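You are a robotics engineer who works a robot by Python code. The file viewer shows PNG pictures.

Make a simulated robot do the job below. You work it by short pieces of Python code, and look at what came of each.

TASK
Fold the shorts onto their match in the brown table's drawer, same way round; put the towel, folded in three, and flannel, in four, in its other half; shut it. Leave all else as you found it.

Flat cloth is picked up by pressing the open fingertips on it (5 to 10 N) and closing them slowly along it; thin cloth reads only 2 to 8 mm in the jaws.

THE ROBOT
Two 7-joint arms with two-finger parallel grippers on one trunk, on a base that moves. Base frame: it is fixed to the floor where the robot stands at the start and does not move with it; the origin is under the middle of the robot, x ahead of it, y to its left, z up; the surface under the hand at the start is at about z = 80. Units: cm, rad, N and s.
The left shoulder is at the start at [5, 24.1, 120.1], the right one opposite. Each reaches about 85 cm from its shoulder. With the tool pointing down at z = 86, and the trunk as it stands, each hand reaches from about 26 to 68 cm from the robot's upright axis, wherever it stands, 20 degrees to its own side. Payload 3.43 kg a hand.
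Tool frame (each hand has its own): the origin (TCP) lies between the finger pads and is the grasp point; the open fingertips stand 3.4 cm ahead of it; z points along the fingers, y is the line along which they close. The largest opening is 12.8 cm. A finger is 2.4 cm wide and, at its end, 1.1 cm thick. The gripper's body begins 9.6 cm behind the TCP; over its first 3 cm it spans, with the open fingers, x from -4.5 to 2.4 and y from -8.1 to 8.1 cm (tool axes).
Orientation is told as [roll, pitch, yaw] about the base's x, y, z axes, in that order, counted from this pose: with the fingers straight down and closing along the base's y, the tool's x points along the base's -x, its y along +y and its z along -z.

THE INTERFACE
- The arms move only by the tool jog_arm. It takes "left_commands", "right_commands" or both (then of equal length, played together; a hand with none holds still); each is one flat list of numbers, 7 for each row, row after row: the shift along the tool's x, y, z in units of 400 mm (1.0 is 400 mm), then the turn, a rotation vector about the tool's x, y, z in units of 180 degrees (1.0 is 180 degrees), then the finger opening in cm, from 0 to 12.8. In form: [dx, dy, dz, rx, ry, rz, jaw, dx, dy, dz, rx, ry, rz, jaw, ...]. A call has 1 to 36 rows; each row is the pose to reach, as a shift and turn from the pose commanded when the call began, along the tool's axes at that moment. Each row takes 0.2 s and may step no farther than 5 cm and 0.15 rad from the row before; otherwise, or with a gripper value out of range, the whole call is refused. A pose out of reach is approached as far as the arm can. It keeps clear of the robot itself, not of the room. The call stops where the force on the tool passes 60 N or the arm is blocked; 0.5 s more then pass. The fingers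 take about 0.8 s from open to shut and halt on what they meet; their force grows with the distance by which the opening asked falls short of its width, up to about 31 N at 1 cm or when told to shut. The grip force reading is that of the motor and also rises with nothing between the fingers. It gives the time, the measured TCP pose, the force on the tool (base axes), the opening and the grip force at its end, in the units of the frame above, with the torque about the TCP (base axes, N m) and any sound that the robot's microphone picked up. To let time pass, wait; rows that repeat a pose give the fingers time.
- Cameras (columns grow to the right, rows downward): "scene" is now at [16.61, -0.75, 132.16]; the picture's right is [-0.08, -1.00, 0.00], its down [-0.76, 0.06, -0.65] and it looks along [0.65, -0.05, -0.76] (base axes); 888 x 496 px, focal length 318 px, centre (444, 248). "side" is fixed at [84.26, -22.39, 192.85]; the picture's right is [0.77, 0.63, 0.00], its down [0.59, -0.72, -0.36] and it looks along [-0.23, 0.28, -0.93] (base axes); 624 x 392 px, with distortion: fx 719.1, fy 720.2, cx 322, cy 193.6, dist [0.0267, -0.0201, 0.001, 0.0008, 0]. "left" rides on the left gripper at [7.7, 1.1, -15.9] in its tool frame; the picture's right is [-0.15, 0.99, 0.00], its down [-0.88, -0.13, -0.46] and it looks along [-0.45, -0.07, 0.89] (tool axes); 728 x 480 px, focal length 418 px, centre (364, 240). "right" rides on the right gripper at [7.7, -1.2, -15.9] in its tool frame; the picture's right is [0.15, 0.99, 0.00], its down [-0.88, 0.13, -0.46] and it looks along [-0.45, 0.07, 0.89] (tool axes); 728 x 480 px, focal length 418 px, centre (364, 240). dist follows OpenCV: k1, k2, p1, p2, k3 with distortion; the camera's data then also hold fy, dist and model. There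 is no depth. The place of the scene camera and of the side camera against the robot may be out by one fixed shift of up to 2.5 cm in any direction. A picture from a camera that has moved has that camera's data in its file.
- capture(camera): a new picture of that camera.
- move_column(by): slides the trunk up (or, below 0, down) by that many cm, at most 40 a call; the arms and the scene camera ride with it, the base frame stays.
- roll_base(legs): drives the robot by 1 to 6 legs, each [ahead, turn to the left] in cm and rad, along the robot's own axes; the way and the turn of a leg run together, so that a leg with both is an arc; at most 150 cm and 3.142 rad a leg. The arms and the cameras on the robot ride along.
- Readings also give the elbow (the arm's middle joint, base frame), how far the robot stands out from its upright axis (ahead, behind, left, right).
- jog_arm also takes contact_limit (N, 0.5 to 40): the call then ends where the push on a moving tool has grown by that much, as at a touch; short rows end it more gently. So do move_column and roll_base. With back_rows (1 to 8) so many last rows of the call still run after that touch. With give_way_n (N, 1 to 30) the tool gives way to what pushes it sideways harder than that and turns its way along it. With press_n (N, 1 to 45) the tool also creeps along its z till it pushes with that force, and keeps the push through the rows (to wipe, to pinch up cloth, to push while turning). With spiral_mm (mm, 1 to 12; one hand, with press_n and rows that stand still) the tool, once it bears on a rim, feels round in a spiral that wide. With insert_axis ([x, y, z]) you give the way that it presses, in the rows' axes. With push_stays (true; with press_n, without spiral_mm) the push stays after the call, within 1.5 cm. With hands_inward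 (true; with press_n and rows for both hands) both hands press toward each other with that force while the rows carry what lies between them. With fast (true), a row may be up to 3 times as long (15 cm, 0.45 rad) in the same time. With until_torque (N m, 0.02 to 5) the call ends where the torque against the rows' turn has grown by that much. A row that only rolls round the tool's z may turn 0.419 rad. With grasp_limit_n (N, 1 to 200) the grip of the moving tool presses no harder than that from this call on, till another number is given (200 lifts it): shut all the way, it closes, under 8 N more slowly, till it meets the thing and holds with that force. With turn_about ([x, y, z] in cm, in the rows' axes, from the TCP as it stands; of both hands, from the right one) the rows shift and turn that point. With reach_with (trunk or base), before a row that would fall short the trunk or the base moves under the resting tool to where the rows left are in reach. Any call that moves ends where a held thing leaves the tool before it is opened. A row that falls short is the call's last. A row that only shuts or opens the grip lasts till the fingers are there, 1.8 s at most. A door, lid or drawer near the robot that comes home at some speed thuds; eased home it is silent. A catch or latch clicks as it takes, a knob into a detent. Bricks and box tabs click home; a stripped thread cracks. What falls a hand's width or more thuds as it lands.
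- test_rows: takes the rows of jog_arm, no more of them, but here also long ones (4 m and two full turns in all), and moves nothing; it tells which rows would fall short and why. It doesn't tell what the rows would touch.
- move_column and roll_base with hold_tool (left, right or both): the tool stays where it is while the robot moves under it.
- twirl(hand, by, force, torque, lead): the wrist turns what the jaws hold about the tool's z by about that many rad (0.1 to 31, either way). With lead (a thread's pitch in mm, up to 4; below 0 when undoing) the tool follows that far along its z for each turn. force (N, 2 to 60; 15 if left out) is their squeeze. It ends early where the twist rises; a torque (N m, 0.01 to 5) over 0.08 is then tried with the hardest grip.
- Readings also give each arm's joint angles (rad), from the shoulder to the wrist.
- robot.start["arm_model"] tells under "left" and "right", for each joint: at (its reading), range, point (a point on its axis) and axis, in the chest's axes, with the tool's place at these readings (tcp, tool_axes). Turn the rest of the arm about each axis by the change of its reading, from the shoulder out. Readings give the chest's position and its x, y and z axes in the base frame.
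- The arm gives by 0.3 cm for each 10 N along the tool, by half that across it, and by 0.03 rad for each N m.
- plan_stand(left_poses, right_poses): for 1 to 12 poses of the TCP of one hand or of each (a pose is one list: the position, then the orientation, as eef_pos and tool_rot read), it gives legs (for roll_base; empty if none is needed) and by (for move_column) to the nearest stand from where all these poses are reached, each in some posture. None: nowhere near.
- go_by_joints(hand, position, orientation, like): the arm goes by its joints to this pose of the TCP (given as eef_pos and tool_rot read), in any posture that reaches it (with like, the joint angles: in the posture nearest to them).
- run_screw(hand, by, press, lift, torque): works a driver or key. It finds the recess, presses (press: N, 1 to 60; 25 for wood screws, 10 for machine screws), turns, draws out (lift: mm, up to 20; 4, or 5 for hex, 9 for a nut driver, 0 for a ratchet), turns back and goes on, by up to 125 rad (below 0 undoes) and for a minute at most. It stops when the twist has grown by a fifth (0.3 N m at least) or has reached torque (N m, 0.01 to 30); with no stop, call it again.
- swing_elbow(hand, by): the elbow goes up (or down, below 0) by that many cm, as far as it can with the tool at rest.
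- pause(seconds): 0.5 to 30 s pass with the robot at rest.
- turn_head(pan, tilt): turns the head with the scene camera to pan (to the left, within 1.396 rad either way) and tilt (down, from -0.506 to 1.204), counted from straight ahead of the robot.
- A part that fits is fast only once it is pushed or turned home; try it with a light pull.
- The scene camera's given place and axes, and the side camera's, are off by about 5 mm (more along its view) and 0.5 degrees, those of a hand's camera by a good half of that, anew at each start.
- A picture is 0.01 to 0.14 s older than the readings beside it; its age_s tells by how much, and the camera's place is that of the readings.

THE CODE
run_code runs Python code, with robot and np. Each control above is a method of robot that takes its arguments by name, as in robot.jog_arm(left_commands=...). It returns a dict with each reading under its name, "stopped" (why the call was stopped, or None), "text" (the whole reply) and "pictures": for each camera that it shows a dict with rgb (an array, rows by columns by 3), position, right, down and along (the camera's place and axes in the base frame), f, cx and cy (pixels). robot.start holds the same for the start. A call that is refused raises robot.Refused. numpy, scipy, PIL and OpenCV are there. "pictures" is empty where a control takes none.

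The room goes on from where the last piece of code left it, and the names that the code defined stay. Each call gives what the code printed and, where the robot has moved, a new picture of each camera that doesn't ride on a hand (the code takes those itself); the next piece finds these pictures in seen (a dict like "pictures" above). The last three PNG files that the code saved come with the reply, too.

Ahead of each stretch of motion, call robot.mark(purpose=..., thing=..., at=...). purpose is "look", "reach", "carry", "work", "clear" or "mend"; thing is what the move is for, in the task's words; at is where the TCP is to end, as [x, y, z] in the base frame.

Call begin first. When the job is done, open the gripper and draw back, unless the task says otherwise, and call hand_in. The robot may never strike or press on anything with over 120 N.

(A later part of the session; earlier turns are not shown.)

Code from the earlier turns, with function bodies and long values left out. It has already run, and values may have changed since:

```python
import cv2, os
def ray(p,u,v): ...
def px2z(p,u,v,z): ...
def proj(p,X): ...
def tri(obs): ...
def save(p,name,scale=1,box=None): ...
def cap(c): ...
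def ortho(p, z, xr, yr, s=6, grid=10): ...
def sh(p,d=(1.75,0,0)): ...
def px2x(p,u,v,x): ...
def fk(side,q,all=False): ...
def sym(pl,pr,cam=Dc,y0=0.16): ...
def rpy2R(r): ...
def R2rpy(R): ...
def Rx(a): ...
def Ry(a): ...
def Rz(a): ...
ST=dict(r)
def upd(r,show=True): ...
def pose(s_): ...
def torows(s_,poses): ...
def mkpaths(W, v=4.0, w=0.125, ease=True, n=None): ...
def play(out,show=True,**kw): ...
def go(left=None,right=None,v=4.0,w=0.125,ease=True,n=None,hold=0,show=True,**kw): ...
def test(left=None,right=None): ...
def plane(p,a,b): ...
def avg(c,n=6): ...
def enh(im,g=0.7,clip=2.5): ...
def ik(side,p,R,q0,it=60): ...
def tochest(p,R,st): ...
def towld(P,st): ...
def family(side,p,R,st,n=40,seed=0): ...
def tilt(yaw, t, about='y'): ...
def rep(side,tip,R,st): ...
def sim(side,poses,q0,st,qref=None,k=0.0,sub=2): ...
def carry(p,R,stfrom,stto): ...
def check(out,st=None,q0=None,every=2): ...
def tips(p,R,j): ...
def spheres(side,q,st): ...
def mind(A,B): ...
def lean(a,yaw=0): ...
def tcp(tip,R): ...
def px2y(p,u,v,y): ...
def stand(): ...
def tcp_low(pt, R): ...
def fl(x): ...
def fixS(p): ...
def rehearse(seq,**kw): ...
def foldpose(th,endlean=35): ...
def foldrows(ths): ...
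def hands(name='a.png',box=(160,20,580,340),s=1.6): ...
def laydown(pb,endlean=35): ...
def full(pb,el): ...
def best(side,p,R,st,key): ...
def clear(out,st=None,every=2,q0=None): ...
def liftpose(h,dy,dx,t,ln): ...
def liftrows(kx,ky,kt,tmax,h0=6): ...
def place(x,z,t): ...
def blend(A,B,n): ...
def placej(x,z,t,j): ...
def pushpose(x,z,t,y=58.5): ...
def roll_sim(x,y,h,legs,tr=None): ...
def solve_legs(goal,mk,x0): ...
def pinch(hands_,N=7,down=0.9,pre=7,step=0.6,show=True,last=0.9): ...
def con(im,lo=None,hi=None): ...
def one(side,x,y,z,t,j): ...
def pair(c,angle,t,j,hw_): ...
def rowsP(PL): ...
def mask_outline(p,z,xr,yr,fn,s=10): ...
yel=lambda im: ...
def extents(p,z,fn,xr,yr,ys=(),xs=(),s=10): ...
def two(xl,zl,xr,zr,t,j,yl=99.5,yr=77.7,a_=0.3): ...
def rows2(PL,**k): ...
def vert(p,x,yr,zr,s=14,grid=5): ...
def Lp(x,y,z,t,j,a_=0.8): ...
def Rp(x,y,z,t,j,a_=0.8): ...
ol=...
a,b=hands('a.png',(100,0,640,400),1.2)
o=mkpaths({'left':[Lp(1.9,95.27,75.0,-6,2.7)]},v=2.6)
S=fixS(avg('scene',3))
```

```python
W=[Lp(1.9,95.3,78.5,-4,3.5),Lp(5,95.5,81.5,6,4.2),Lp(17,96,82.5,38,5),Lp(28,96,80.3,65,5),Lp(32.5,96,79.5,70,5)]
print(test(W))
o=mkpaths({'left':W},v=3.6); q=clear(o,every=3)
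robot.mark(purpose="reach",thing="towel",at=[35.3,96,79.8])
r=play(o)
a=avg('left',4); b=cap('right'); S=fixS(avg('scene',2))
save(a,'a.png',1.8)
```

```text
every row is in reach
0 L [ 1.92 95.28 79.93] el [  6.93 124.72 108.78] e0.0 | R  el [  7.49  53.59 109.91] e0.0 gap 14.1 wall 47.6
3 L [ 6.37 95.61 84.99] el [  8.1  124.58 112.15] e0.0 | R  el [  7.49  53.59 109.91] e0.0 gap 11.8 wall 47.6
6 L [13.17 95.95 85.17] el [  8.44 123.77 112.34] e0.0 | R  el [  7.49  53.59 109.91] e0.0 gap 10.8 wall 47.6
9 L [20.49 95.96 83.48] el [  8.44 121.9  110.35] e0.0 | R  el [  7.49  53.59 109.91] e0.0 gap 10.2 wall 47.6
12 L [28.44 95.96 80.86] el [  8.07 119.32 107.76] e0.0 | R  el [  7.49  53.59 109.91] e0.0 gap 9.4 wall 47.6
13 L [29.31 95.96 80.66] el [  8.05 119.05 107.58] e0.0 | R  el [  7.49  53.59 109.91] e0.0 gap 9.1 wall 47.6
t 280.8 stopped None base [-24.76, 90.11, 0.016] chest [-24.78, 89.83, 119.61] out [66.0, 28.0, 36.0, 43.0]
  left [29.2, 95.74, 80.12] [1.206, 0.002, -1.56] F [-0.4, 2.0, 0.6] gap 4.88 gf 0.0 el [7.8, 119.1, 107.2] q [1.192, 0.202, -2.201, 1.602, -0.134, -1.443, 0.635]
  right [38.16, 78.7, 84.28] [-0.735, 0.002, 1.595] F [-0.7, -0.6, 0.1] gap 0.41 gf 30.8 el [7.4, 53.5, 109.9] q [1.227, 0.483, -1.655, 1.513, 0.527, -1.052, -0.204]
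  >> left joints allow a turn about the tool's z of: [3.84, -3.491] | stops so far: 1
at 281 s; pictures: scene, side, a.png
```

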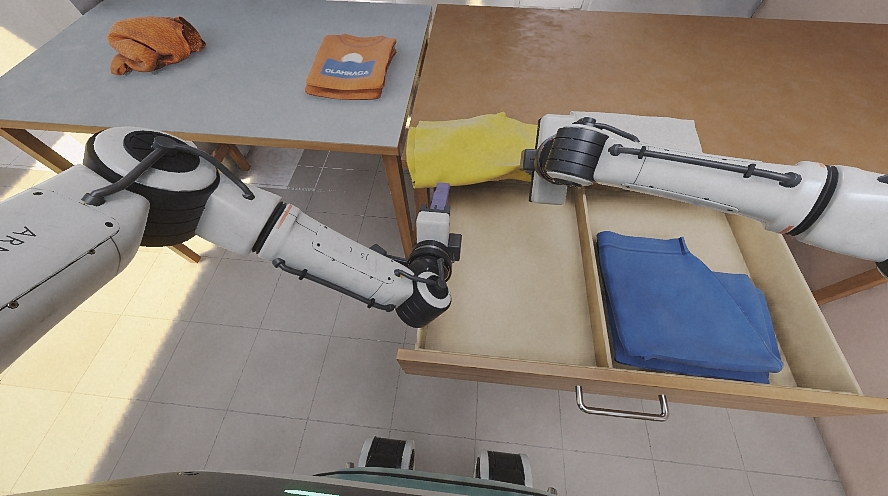

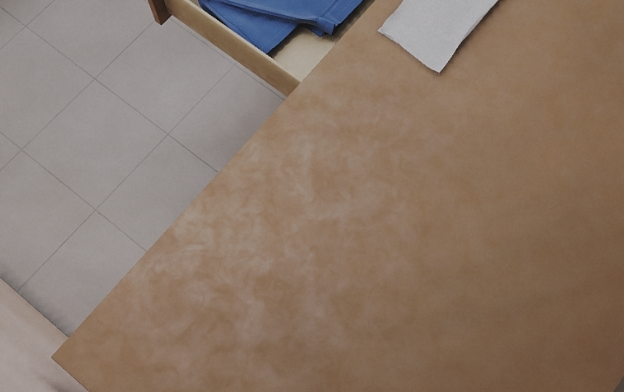

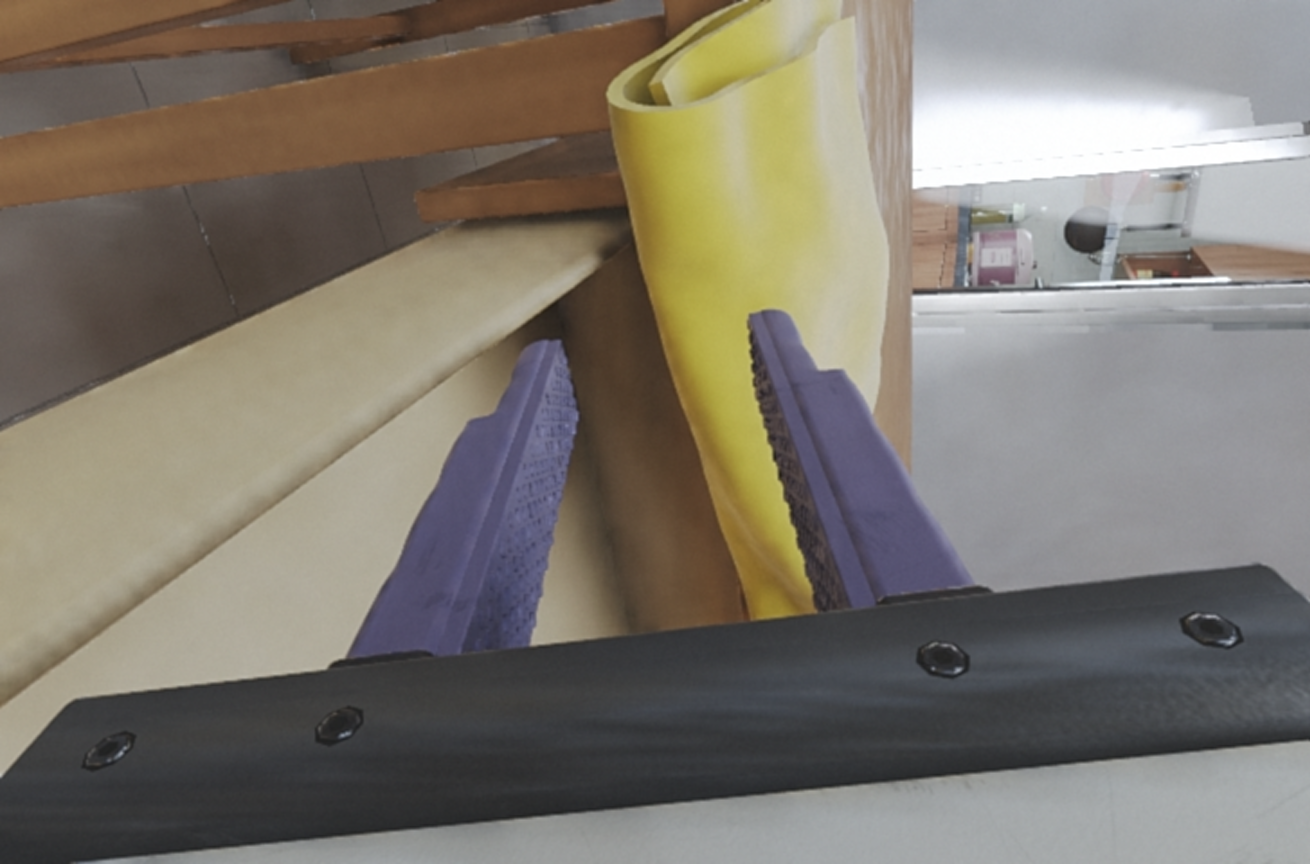

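```python
def ray(p,u,v):
    d=np.array(p['along'])+np.array(p['right'])*(u-p['cx'])/p['f']+np.array(p['down'])*(v-p['cy'])/p['f']; return np.array(p['position']),d/np.linalg.norm(d)
print(a['position'],S['position'])
for (u,v) in [(608,95),(640,110),(668,105),(618,165),(640,260),(665,345),(690,430),(715,515),(745,590)]:
    o_,d=ray(a,u/1.8,v/1.8); print((u,v),[np.round(o_+d*(x-o_[0])/d[0],1) for x in (36,37,38,39)])
m=yel(S['rgb']) if True else None
for u in range(414,520,10):
    v=np.nonzero(m[100:230,u])[0].max()+100+0.5; o_,d=ray(S,u,v); print(u,v,[np.round(o_+d*(z-o_[2])/d[2],1) for z in (77,78,79,80)])
```

```text
[ 14.76 103.29  86.88] [ -8.01  90.89 129.94]
(608, 95) [array([ 36. , 102.5,  77.2]), array([ 37. , 102.5,  76.7]), array([ 38. , 102.5,  76.3]), array([ 39. , 102.4,  75.8])]
(640, 110) [array([ 36. , 102. ,  78.1]), array([ 37. , 102. ,  77.7]), array([ 38. , 101.9,  77.3]), array([ 39. , 101.9,  76.9])]
(668, 105) [array([ 36. , 102.1,  78.9]), array([ 37. , 102. ,  78.6]), array([ 38. , 101.9,  78.2]), array([ 39. , 101.9,  77.8])]
(618, 165) [array([ 36. , 100.6,  77.2]), array([ 37. , 100.5,  76.7]), array([ 38. , 100.4,  76.2]), array([ 39. , 100.3,  75.8])]
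(640, 260) [array([36. , 97.8, 77.4]), array([37. , 97.5, 76.9]), array([38. , 97.3, 76.5]), array([39., 97., 76.])]
(665, 345) [array([36. , 95. , 77.8]), array([37. , 94.6, 77.4]), array([38. , 94.2, 76.9]), array([39. , 93.8, 76.5])]
(690, 430) [array([36. , 91.9, 78.3]), array([37. , 91.4, 77.8]), array([38. , 90.8, 77.4]), array([39. , 90.3, 77. ])]
(715, 515) [array([36. , 88.5, 78.8]), array([37. , 87.8, 78.4]), array([38. , 87.1, 78. ]), array([39. , 86.4, 77.6])]
(745, 590) [array([36. , 85.2, 79.5]), array([37. , 84.4, 79.2]), array([38. , 83.6, 78.9]), array([39. , 82.7, 78.5])]
414 185.5 [array([ 36.9, 102.5,  77. ]), array([ 36.1, 102.3,  78. ]), array([ 35.2, 102.1,  79. ]), array([ 34.4, 101.9,  80. ])]
424 186.5 [array([ 36.9, 100.4,  77. ]), array([ 36. , 100.2,  78. ]), array([ 35.2, 100. ,  79. ]), array([34.4, 99.8, 80. ])]
434 185.5 [array([37.4, 98.2, 77. ]), array([36.6, 98.1, 78. ]), array([35.7, 98. , 79. ]), array([34.8, 97.8, 80. ])]
444 181.5 [array([38.8, 96.2, 77. ]), array([37.9, 96.1, 78. ]), array([37., 96., 79.]), array([36.1, 95.9, 80. ])]
454 184.5 [array([38.2, 94. , 77. ]), array([37.3, 93.9, 78. ]), array([36.4, 93.9, 79. ]), array([35.6, 93.8, 80. ])]
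464 184.5 [array([38.4, 91.8, 77. ]), array([37.6, 91.8, 78. ]), array([36.7, 91.8, 79. ]), array([35.8, 91.8, 80. ])]
474 182.5 [array([39.2, 89.7, 77. ]), array([38.4, 89.7, 78. ]), array([37.5, 89.8, 79. ]), array([36.6, 89.8, 80. ])]
484 180.5 [array([40.1, 87.6, 77. ]), array([39.2, 87.6, 78. ]), array([38.2, 87.7, 79. ]), array([37.3, 87.8, 80. ])]
494 176.5 [array([41.5, 85.5, 77. ]), array([40.5, 85.6, 78. ]), array([39.6, 85.7, 79. ]), array([38.7, 85.8, 80. ])]
504 173.5 [array([42.6, 83.3, 77. ]), array([41.6, 83.4, 78. ]), array([40.7, 83.6, 79. ]), array([39.7, 83.7, 80. ])]
514 167.5 [array([44.7, 81.1, 77. ]), array([43.7, 81.3, 78. ]), array([42.7, 81.5, 79. ]), array([41.7, 81.6, 80. ])]
at 281 s; pictures: none, as the robot has not moved
```

```python
Wl=[Lp(34.5,96.9,79.2,72,5.8),Lp(37.3,97.6,79.0,73,6.2),Lp(39.0,97.7,79.0,73,6.2),Lp(39.6,97.7,79.0,73,6.0),
    Lp(39.5,97.7,79.2,73,5.0),Lp(39.3,97.7,79.6,73,4.0),Lp(39.0,97.7,80.0,73,3.0),Lp(38.6,97.7,80.4,73,2.1),Lp(38.2,97.7,80.7,73,1.3),Lp(37.9,97.7,80.8,73,0.6),Lp(37.8,97.7,80.8,73,0),Lp(37.8,97.7,80.8,73,0)]
print(test(Wl))
r=play({'left':Wl})
a=avg('left',4); S=fixS(avg('scene',2))
save(a['rgb'][0:360,200:560],'a.png',2.8)
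save(S,'b.png',4,(380,90,620,260))
```

```text
every row is in reach
t 283.6 stopped None base [-24.76, 90.11, 0.016] chest [-24.79, 89.83, 119.61] out [66.0, 28.0, 37.0, 43.0]
  left [34.57, 97.6, 81.84] [1.269, 0.0, -1.56] F [0.6, 0.7, -0.4] gap 0.74 gf 27.4 el [8.0, 120.2, 108.0] q [1.216, 0.239, -2.166, 1.491, -0.185, -1.321, 0.63]
  right [38.16, 78.7, 84.27] [-0.735, 0.002, 1.595] F [-0.7, -0.4, 0.2] gap 0.41 gf 30.6 el [7.4, 53.5, 109.9] q [1.227, 0.483, -1.655, 1.513, 0.527, -1.052, -0.204]
  >> left joints allow a turn about the tool's z of: [3.84, -3.491] | stops so far: 1
at 284 s; pictures: scene, side, a.png, b.png
```

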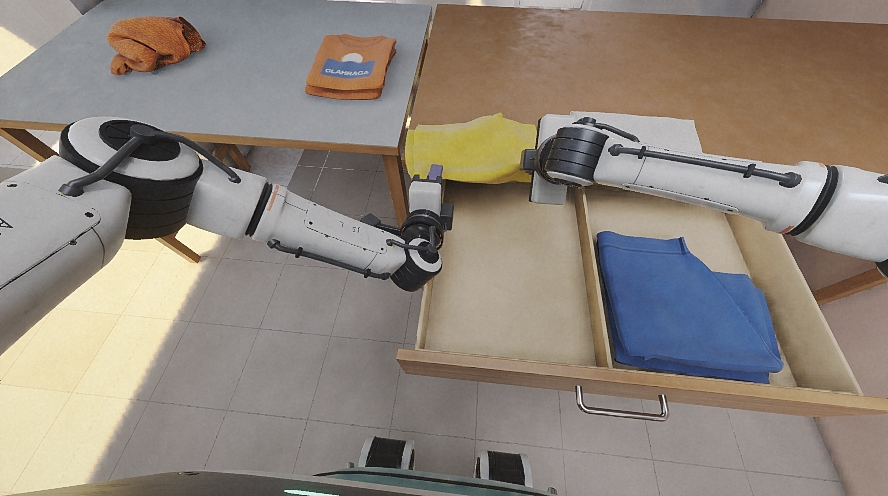

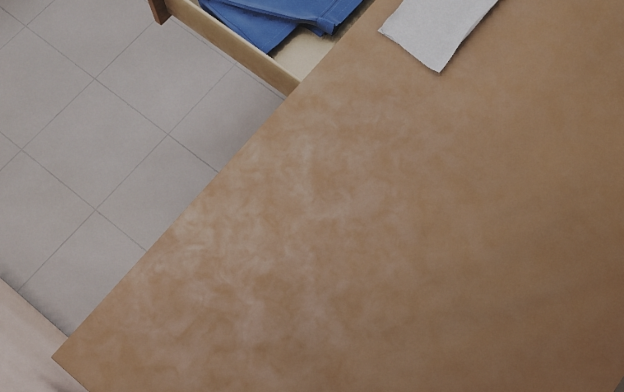

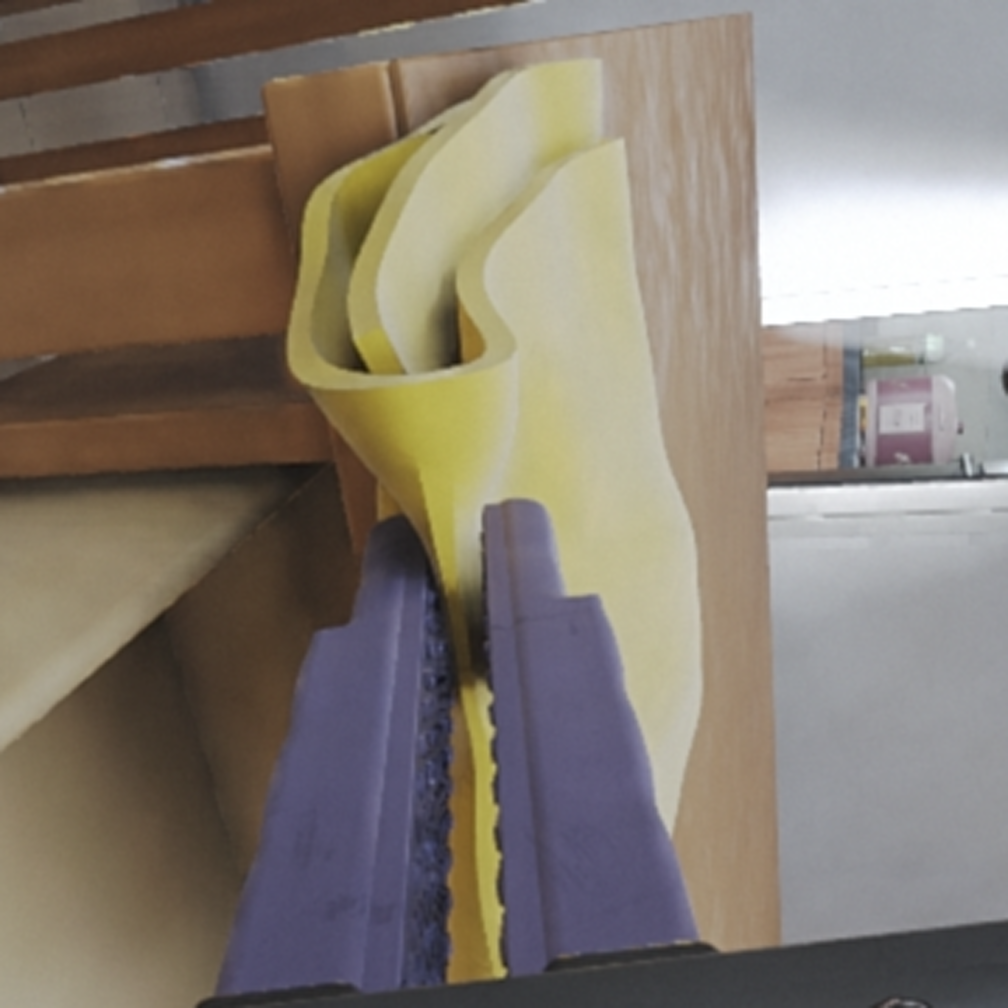

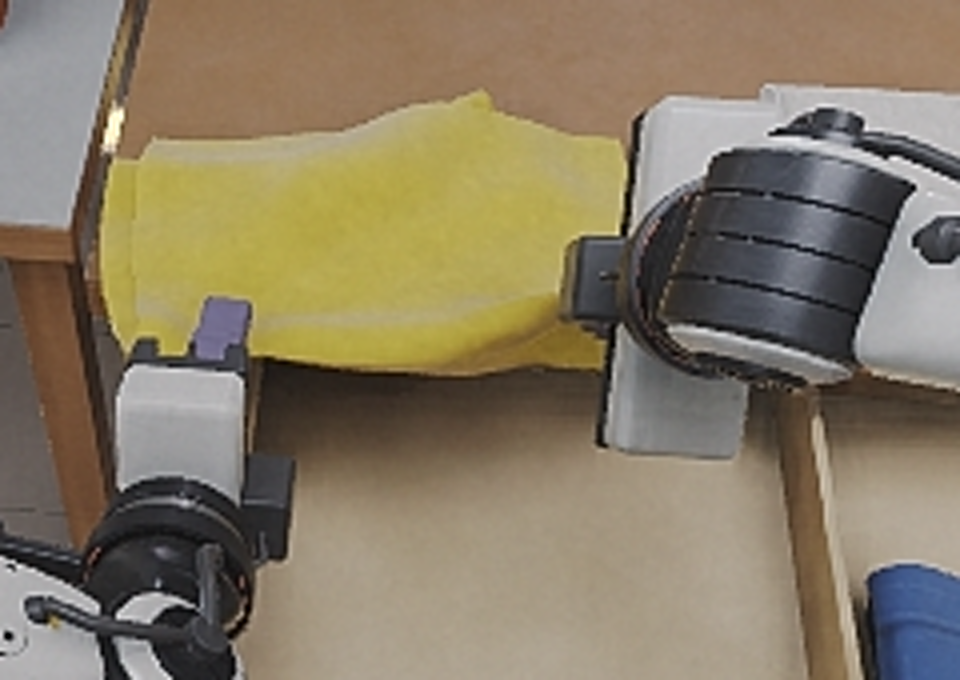

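```python
p_,R_=pose('left'); tip=p_+3.4*R_[:,2]
im=cv2.resize(a['rgb'][100:300,300:460],None,fx=6,fy=6,interpolation=cv2.INTER_CUBIC); im=enh(im,0.8,2)
for d in (0,1,2,3,4):
    P=np.array([tip-d*R_[:,2]+x*R_[:,0] for x in np.arange(-4.8,5,1.2)]); uv,_=proj(a,P)
    for k,(u,v) in enumerate(uv):
        cv2.circle(im,(int((u-300+0.5)*6),int((v-100+0.5)*6)),3,[(255,0,0),(0,255,0),(0,0,255),(255,0,255),(0,255,255)][d],-1)
        if k in(3,5): cv2.putText(im,'%d'%d,(int((u-300)*6)+8,int((v-100)*6)+6),0,0.5,(255,255,255),1)
save(im,'a.png')
save(ortho(S,80.8,(30,62),(72,108),22,2),'b.png')
```

```text
at 284 s; pictures: a.png, b.png
```

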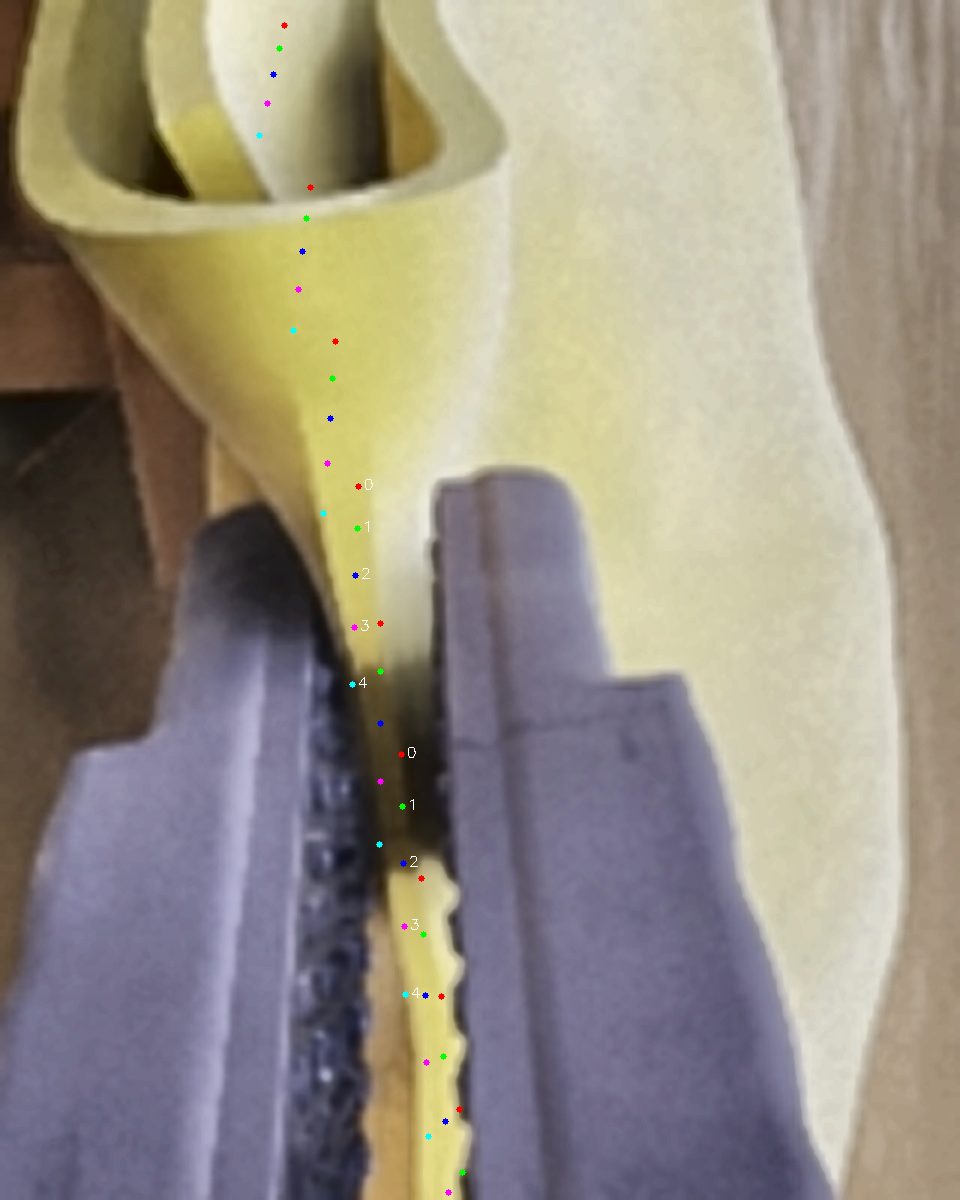

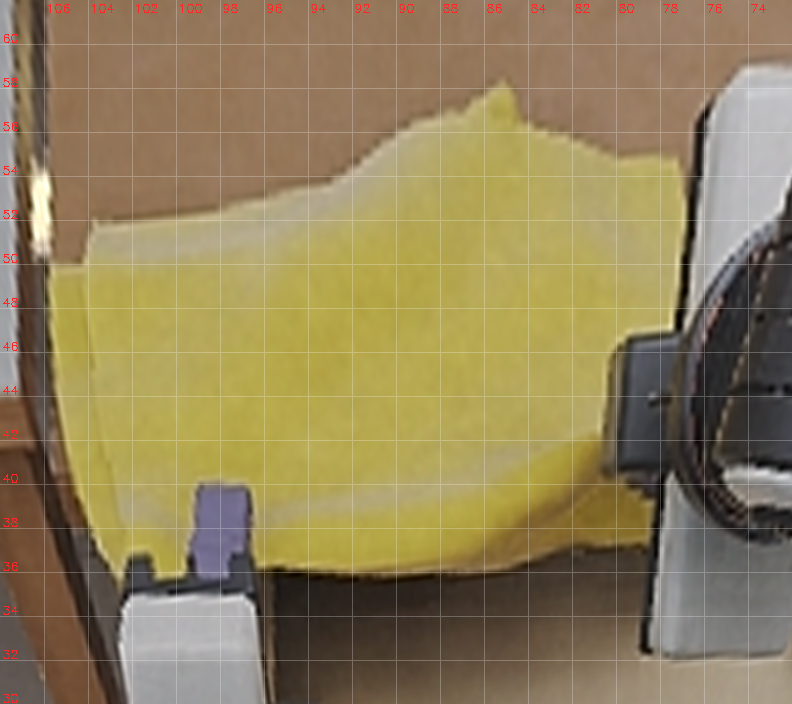

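```python
robot.mark(purpose="mend",thing="towel",at=[33.8,95.6,81.8])
r=play({'left':[Lp(37.9,97.7,80.7,73,2.5),Lp(38.5,97.7,80.0,73,4.6),Lp(39.2,97.6,79.0,73,6.2),Lp(39.2,96.6,78.7,73,6.4),Lp(39.2,95.6,78.7,73,6.4)]})
a=avg('left',4); S=fixS(avg('scene',2))
save(a['rgb'][0:360,200:560],'a.png',2.8)
save(ortho(S,80.8,(30,62),(72,108),22,2),'b.png')
```

```text
t 285.1 stopped None base [-24.75, 90.11, 0.016] chest [-24.78, 89.82, 119.59] out [66.0, 28.0, 34.0, 43.0]
  left [35.87, 95.5, 79.65] [1.278, 0.003, -1.559] F [-0.4, 1.7, 0.1] gap 6.4 gf 0.0 el [7.7, 117.2, 106.2] q [1.161, 0.141, -2.166, 1.319, -0.185, -1.271, 0.651]
  right [38.16, 78.7, 84.26] [-0.735, 0.002, 1.595] F [-0.8, -0.4, 0.3] gap 0.41 gf 31.1 el [7.4, 53.5, 109.9] q [1.227, 0.483, -1.655, 1.513, 0.527, -1.052, -0.204]
  >> left joints allow a turn about the tool's z of: [3.84, -3.316] | stops so far: 1
at 285 s; pictures: scene, side, a.png, b.png
```

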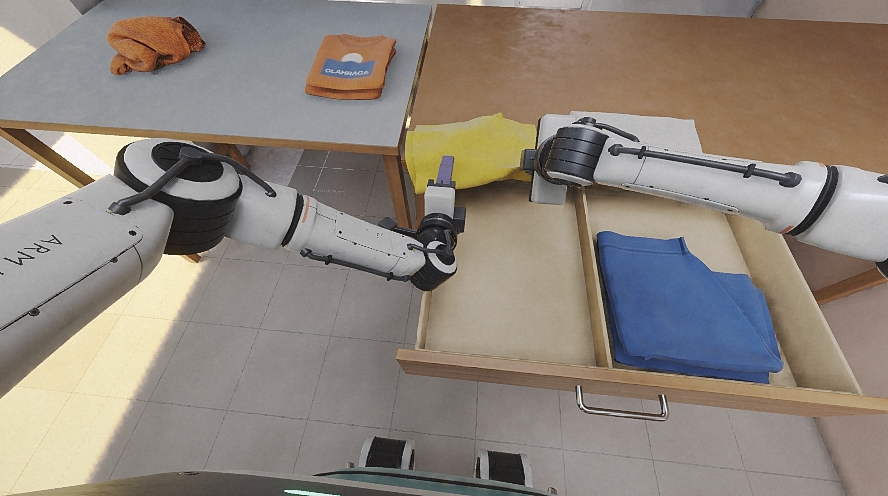

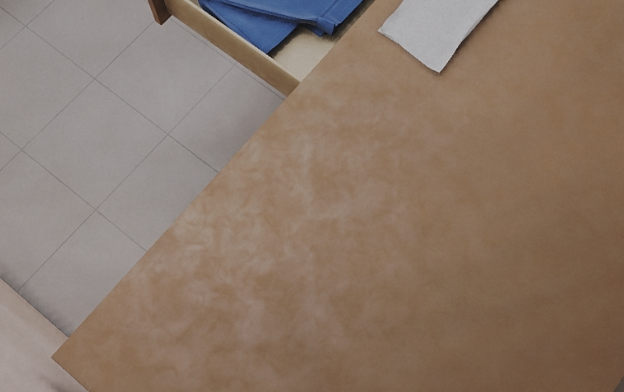

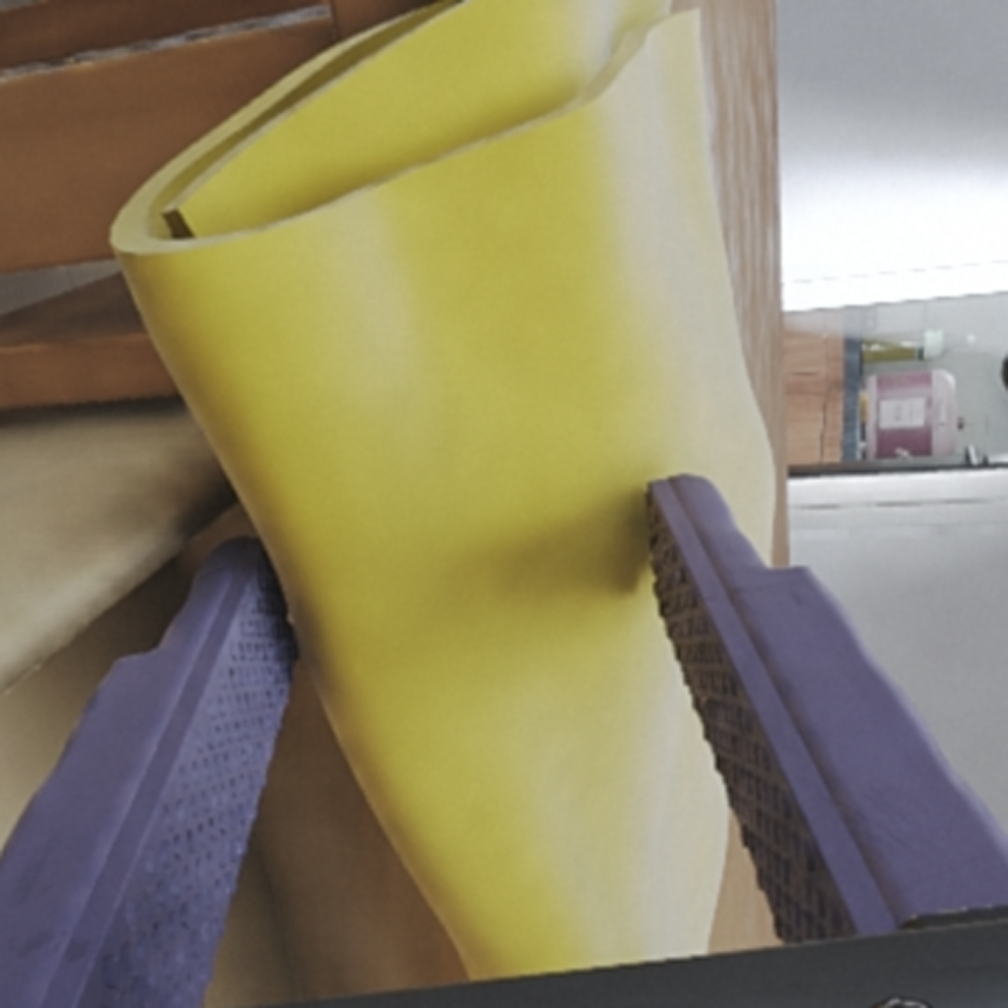

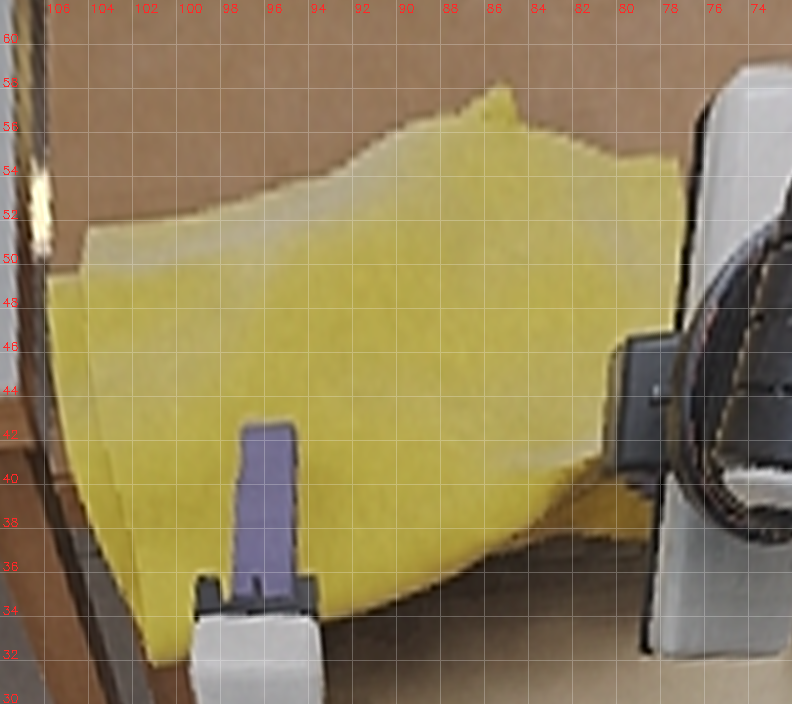

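```python
y_=95.6
Wl=[Lp(39.6,y_,78.65,73,6.0),Lp(39.45,y_,78.9,73,5.0),Lp(39.0,y_,79.3,73,4.0),Lp(38.4,y_,79.8,73,3.1),Lp(37.7,y_,80.2,73,2.3),Lp(37.1,y_,80.55,73,1.5),Lp(36.7,y_,80.75,73,0.8),Lp(36.55,y_,80.8,73,0),Lp(36.55,y_,80.8,73,0),Lp(36.55,y_,80.8,73,0)]
r=play({'left':Wl})
a=avg('left',4); S=fixS(avg('scene',2))
save(a['rgb'][0:360,200:560],'a.png',2.8)
save(ortho(S,80.8,(30,62),(72,108),22,2),'b.png')
```

```text
t 287.3 stopped None base [-24.76, 90.11, 0.016] chest [-24.78, 89.83, 119.59] out [66.0, 28.0, 36.0, 43.0]
  left [33.37, 95.67, 81.79] [1.276, -0.005, -1.557] F [1.0, 1.0, 0.4] gap 0.59 gf 30.5 el [7.9, 118.9, 107.2] q [1.19, 0.197, -2.149, 1.489, -0.185, -1.372, 0.618]
  right [38.16, 78.7, 84.27] [-0.735, 0.002, 1.595] F [-0.8, -0.4, 0.3] gap 0.41 gf 31.0 el [7.4, 53.5, 109.9] q [1.227, 0.483, -1.655, 1.513, 0.527, -1.052, -0.204]
  >> left joints allow a turn about the tool's z of: [3.84, -3.316] | stops so far: 1
at 287 s; pictures: scene, side, a.png, b.png
```

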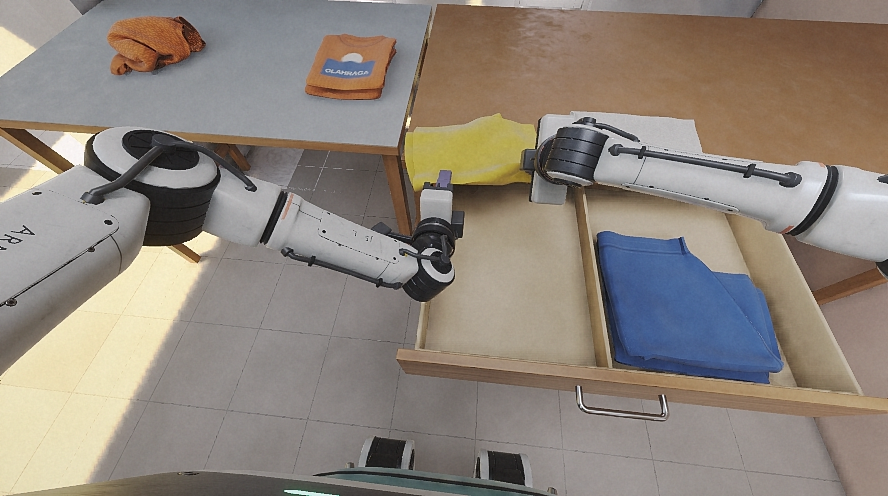

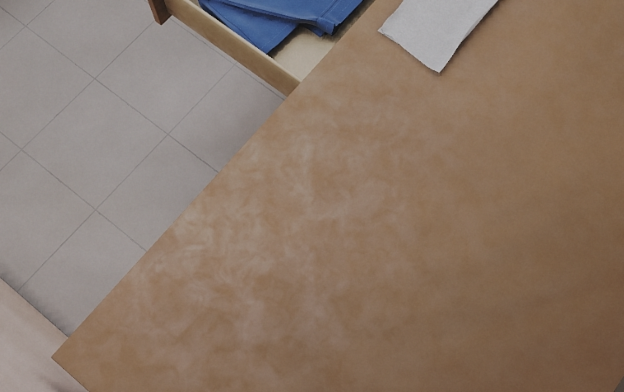

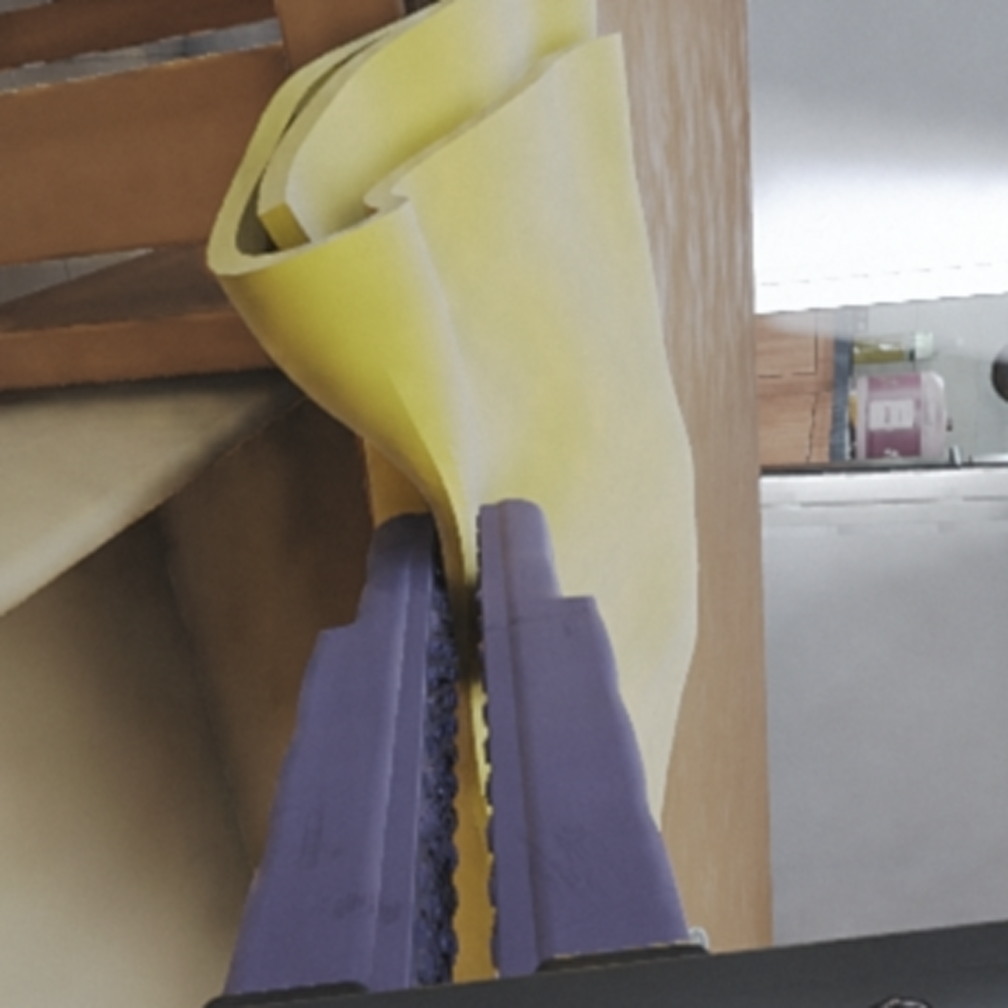

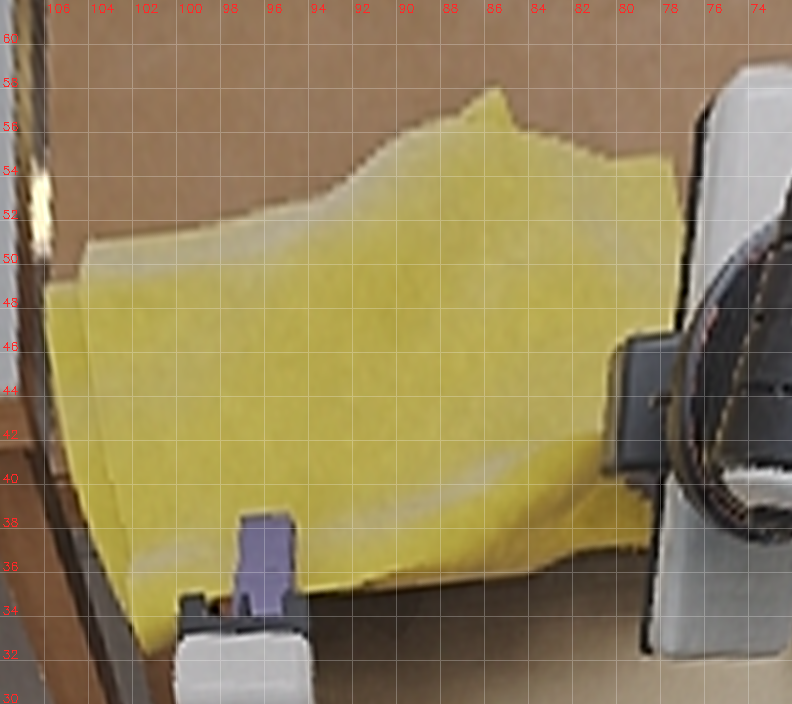

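```python
W={'left':[Lp(38.6,95.8,89,57,0),Lp(38,95.0,98.5,40,0),Lp(31,90.8,102.5,30,0),Lp(23,87.5,103,28,0)],
   'right':[Rp(40.3,78.4,89,38,0),Rp(38.5,77.4,98.1,32,0),Rp(31.2,73.1,102.1,29,0),Rp(23.4,69.8,102.6,28,0)]}
print(test(W['left'],W['right']))
o=mkpaths(W,v=2.8); q=clear(o,every=3)
d=[np.linalg.norm((l[0]+3.4*l[1][:,2])-(r_[0]+3.4*r_[1][:,2])) for l,r_ in zip(o['left'],o['right'])]; print(np.round(d,1))
```

```text
every row is in reach
0 L [33.79 95.7  82.88] el [  8.26 119.45 108.29] e0.0 | R [38.18 78.69 85.12] el [  7.56  53.4  110.38] e0.0 gap 7.9 wall 47.4
3 L [35.75 95.76 90.88] el [  9.61 122.16 116.07] e0.0 | R [38.21 78.37 91.7 ] el [  8.2   52.66 114.01] e0.0 gap 7.3 wall 46.7
6 L [35.81 95.19 99.82] el [  9.5  122.65 122.81] e0.0 | R [37.11 77.63 99.79] el [  8.38  51.95 118.28] e0.0 gap 6.8 wall 45.9
9 L [ 31.5   92.   104.84] el [  9.54 120.4  126.07] e0.0 | R [ 31.79  74.31 104.5 ] el [  6.    47.94 120.56] e0.0 gap 6.7 wall 41.9
12 L [ 23.91  88.39 105.95] el [  9.58 118.13 127.53] e0.0 | R [ 24.18  70.68 105.55] el [  1.8   43.13 120.99] e0.0 gap 6.7 wall 37.1
14 L [ 21.4   87.48 106.  ] el [  9.59 117.36 127.87] e0.0 | R [ 21.8   69.78 105.6 ] el [  0.41  41.91 121.03] e0.0 gap 6.7 wall 35.9
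[17.4 17.3 17.4 17.5 17.6 17.6 17.6 17.6 17.7 17.7 17.7 17.7 17.7 17.7 17.7]
at 287 s; pictures: scene, side
```

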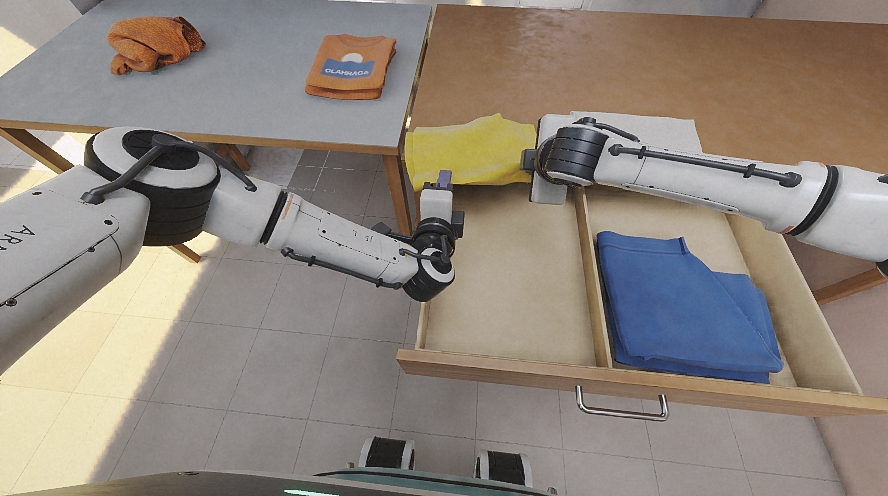

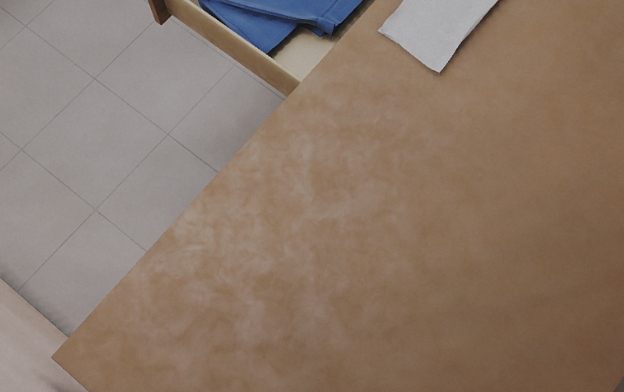

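```python
W={'left':[Lp(38.6,95.8,89,57,0),Lp(38,95.0,98.5,40,0),Lp(29.5,90.5,102.3,30,0),Lp(18,87.4,102.3,24,0)],
   'right':[Rp(40.3,78.4,89,38,0),Rp(38.5,77.4,98.1,32,0),Rp(29.7,72.8,101.9,29,0),Rp(18.4,69.7,101.9,24,0)]}
t_=test(W['left'],W['right']); print(t_)
if 'every' in t_:
    robot.mark(purpose="carry",thing="towel",at=[17,78.5,105.2])
    r=play(mkpaths(W,v=2.8))
    a,b=hands('a.png',(100,0,640,400),1.2)
    S=fixS(avg('scene',2)); save(vert(S,18.8,(56,104),(60,108),16),'b.png')
```

```text
every row is in reach
t 291.2 stopped None base [-24.76, 90.11, 0.016] chest [-24.8, 89.82, 119.8] out [44.0, 28.0, 32.0, 55.0]
  left [16.68, 87.29, 105.47] [0.421, -0.002, -1.559] F [1.3, 0.4, 0.6] gap 0.52 gf 30.8 el [9.6, 117.2, 128.1] q [1.843, 0.152, -1.578, 1.894, 1.422, -1.587, 0.169]
  right [17.0, 69.66, 105.02] [-0.422, 0.002, 1.588] F [0.4, 0.8, -0.2] gap 0.41 gf 31.2 el [-0.7, 41.1, 121.21] q [1.623, 0.998, -1.356, 2.328, 1.358, -1.634, -0.272]
  >> left joints allow a turn about the tool's z of: [3.142, -2.967] | right joints allow a turn about the tool's z of: [3.316, -2.618] | stops so far: 1
at 292 s; pictures: scene, side, a.png, b.png
```

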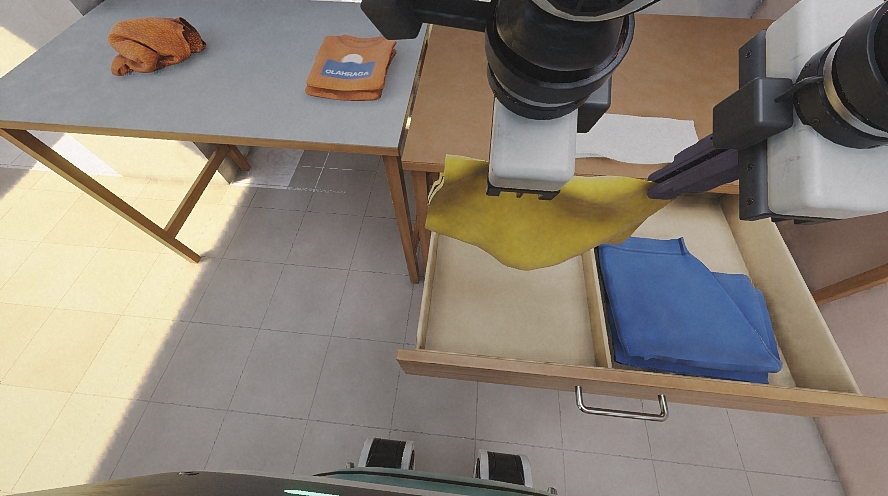

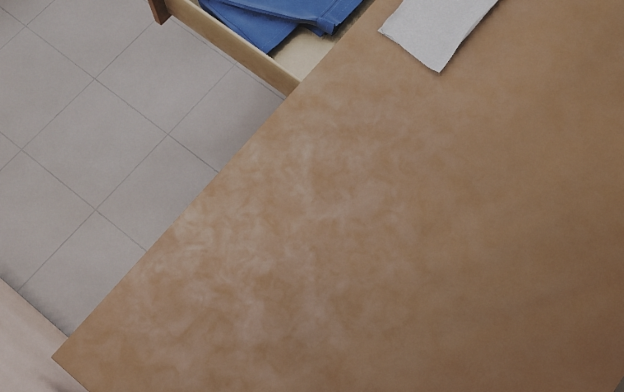

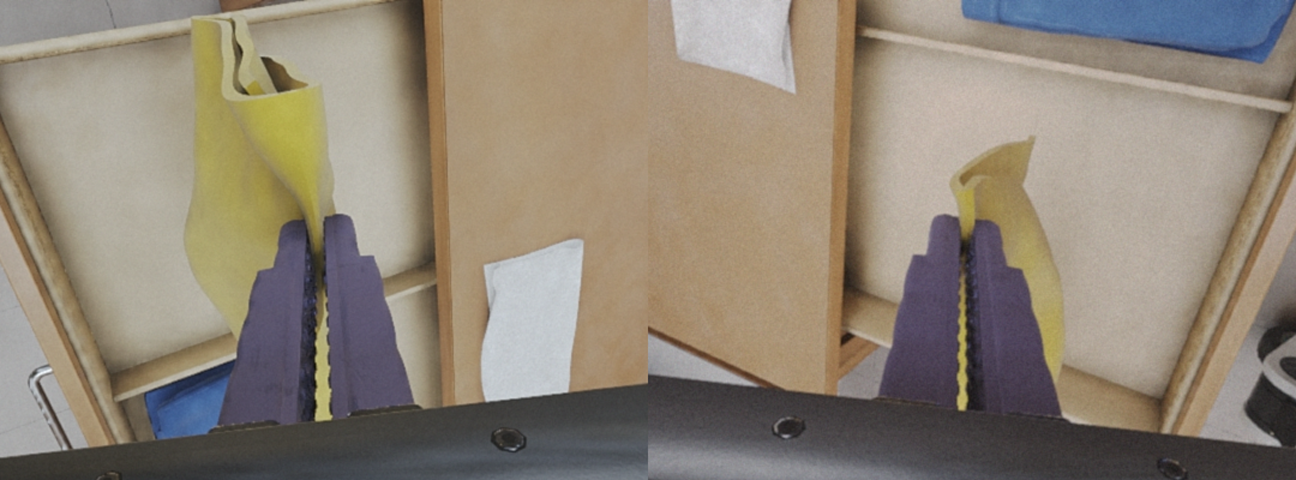

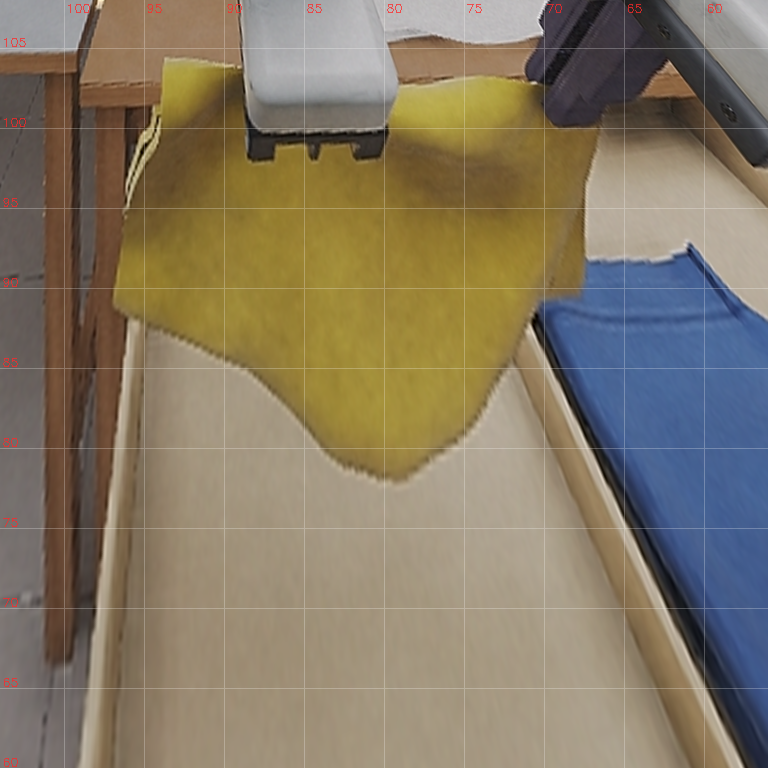

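```python
a,b=avg('left',6),avg('right',6); S=fixS(avg('scene',6))
save(enh(a['rgb'][0:300,230:430],0.8,2),'a.png',3.6)
save(enh(b['rgb'][90:370,310:500],0.8,2),'b.png',3.6)
save(enh(S['rgb'][130:290,410:700],0.7,3),'c.png',4.4)
print(pose('left')[0],ST['left_gripper_opening'] if 'left_gripper_opening' in ST else [k for k in ST if 'left' in k])
```

```text
[ 16.68  87.29 105.47] ['left_eef_pos', 'left_tool_rot', 'left_contact_force', 'left_torque', 'left_finger_gap', 'left_grip_force', 'left_joint angles', 'left_elbow', 'trunk travel left (down, up)', "left joints allow a turn about the tool's z of", 'left hand out of reach, approached as far as the arm can', 'left_mean force', 'left_still pressing with', 'stopped in row 4 (left hand)']
at 292 s; pictures: a.png, b.png, c.png
```

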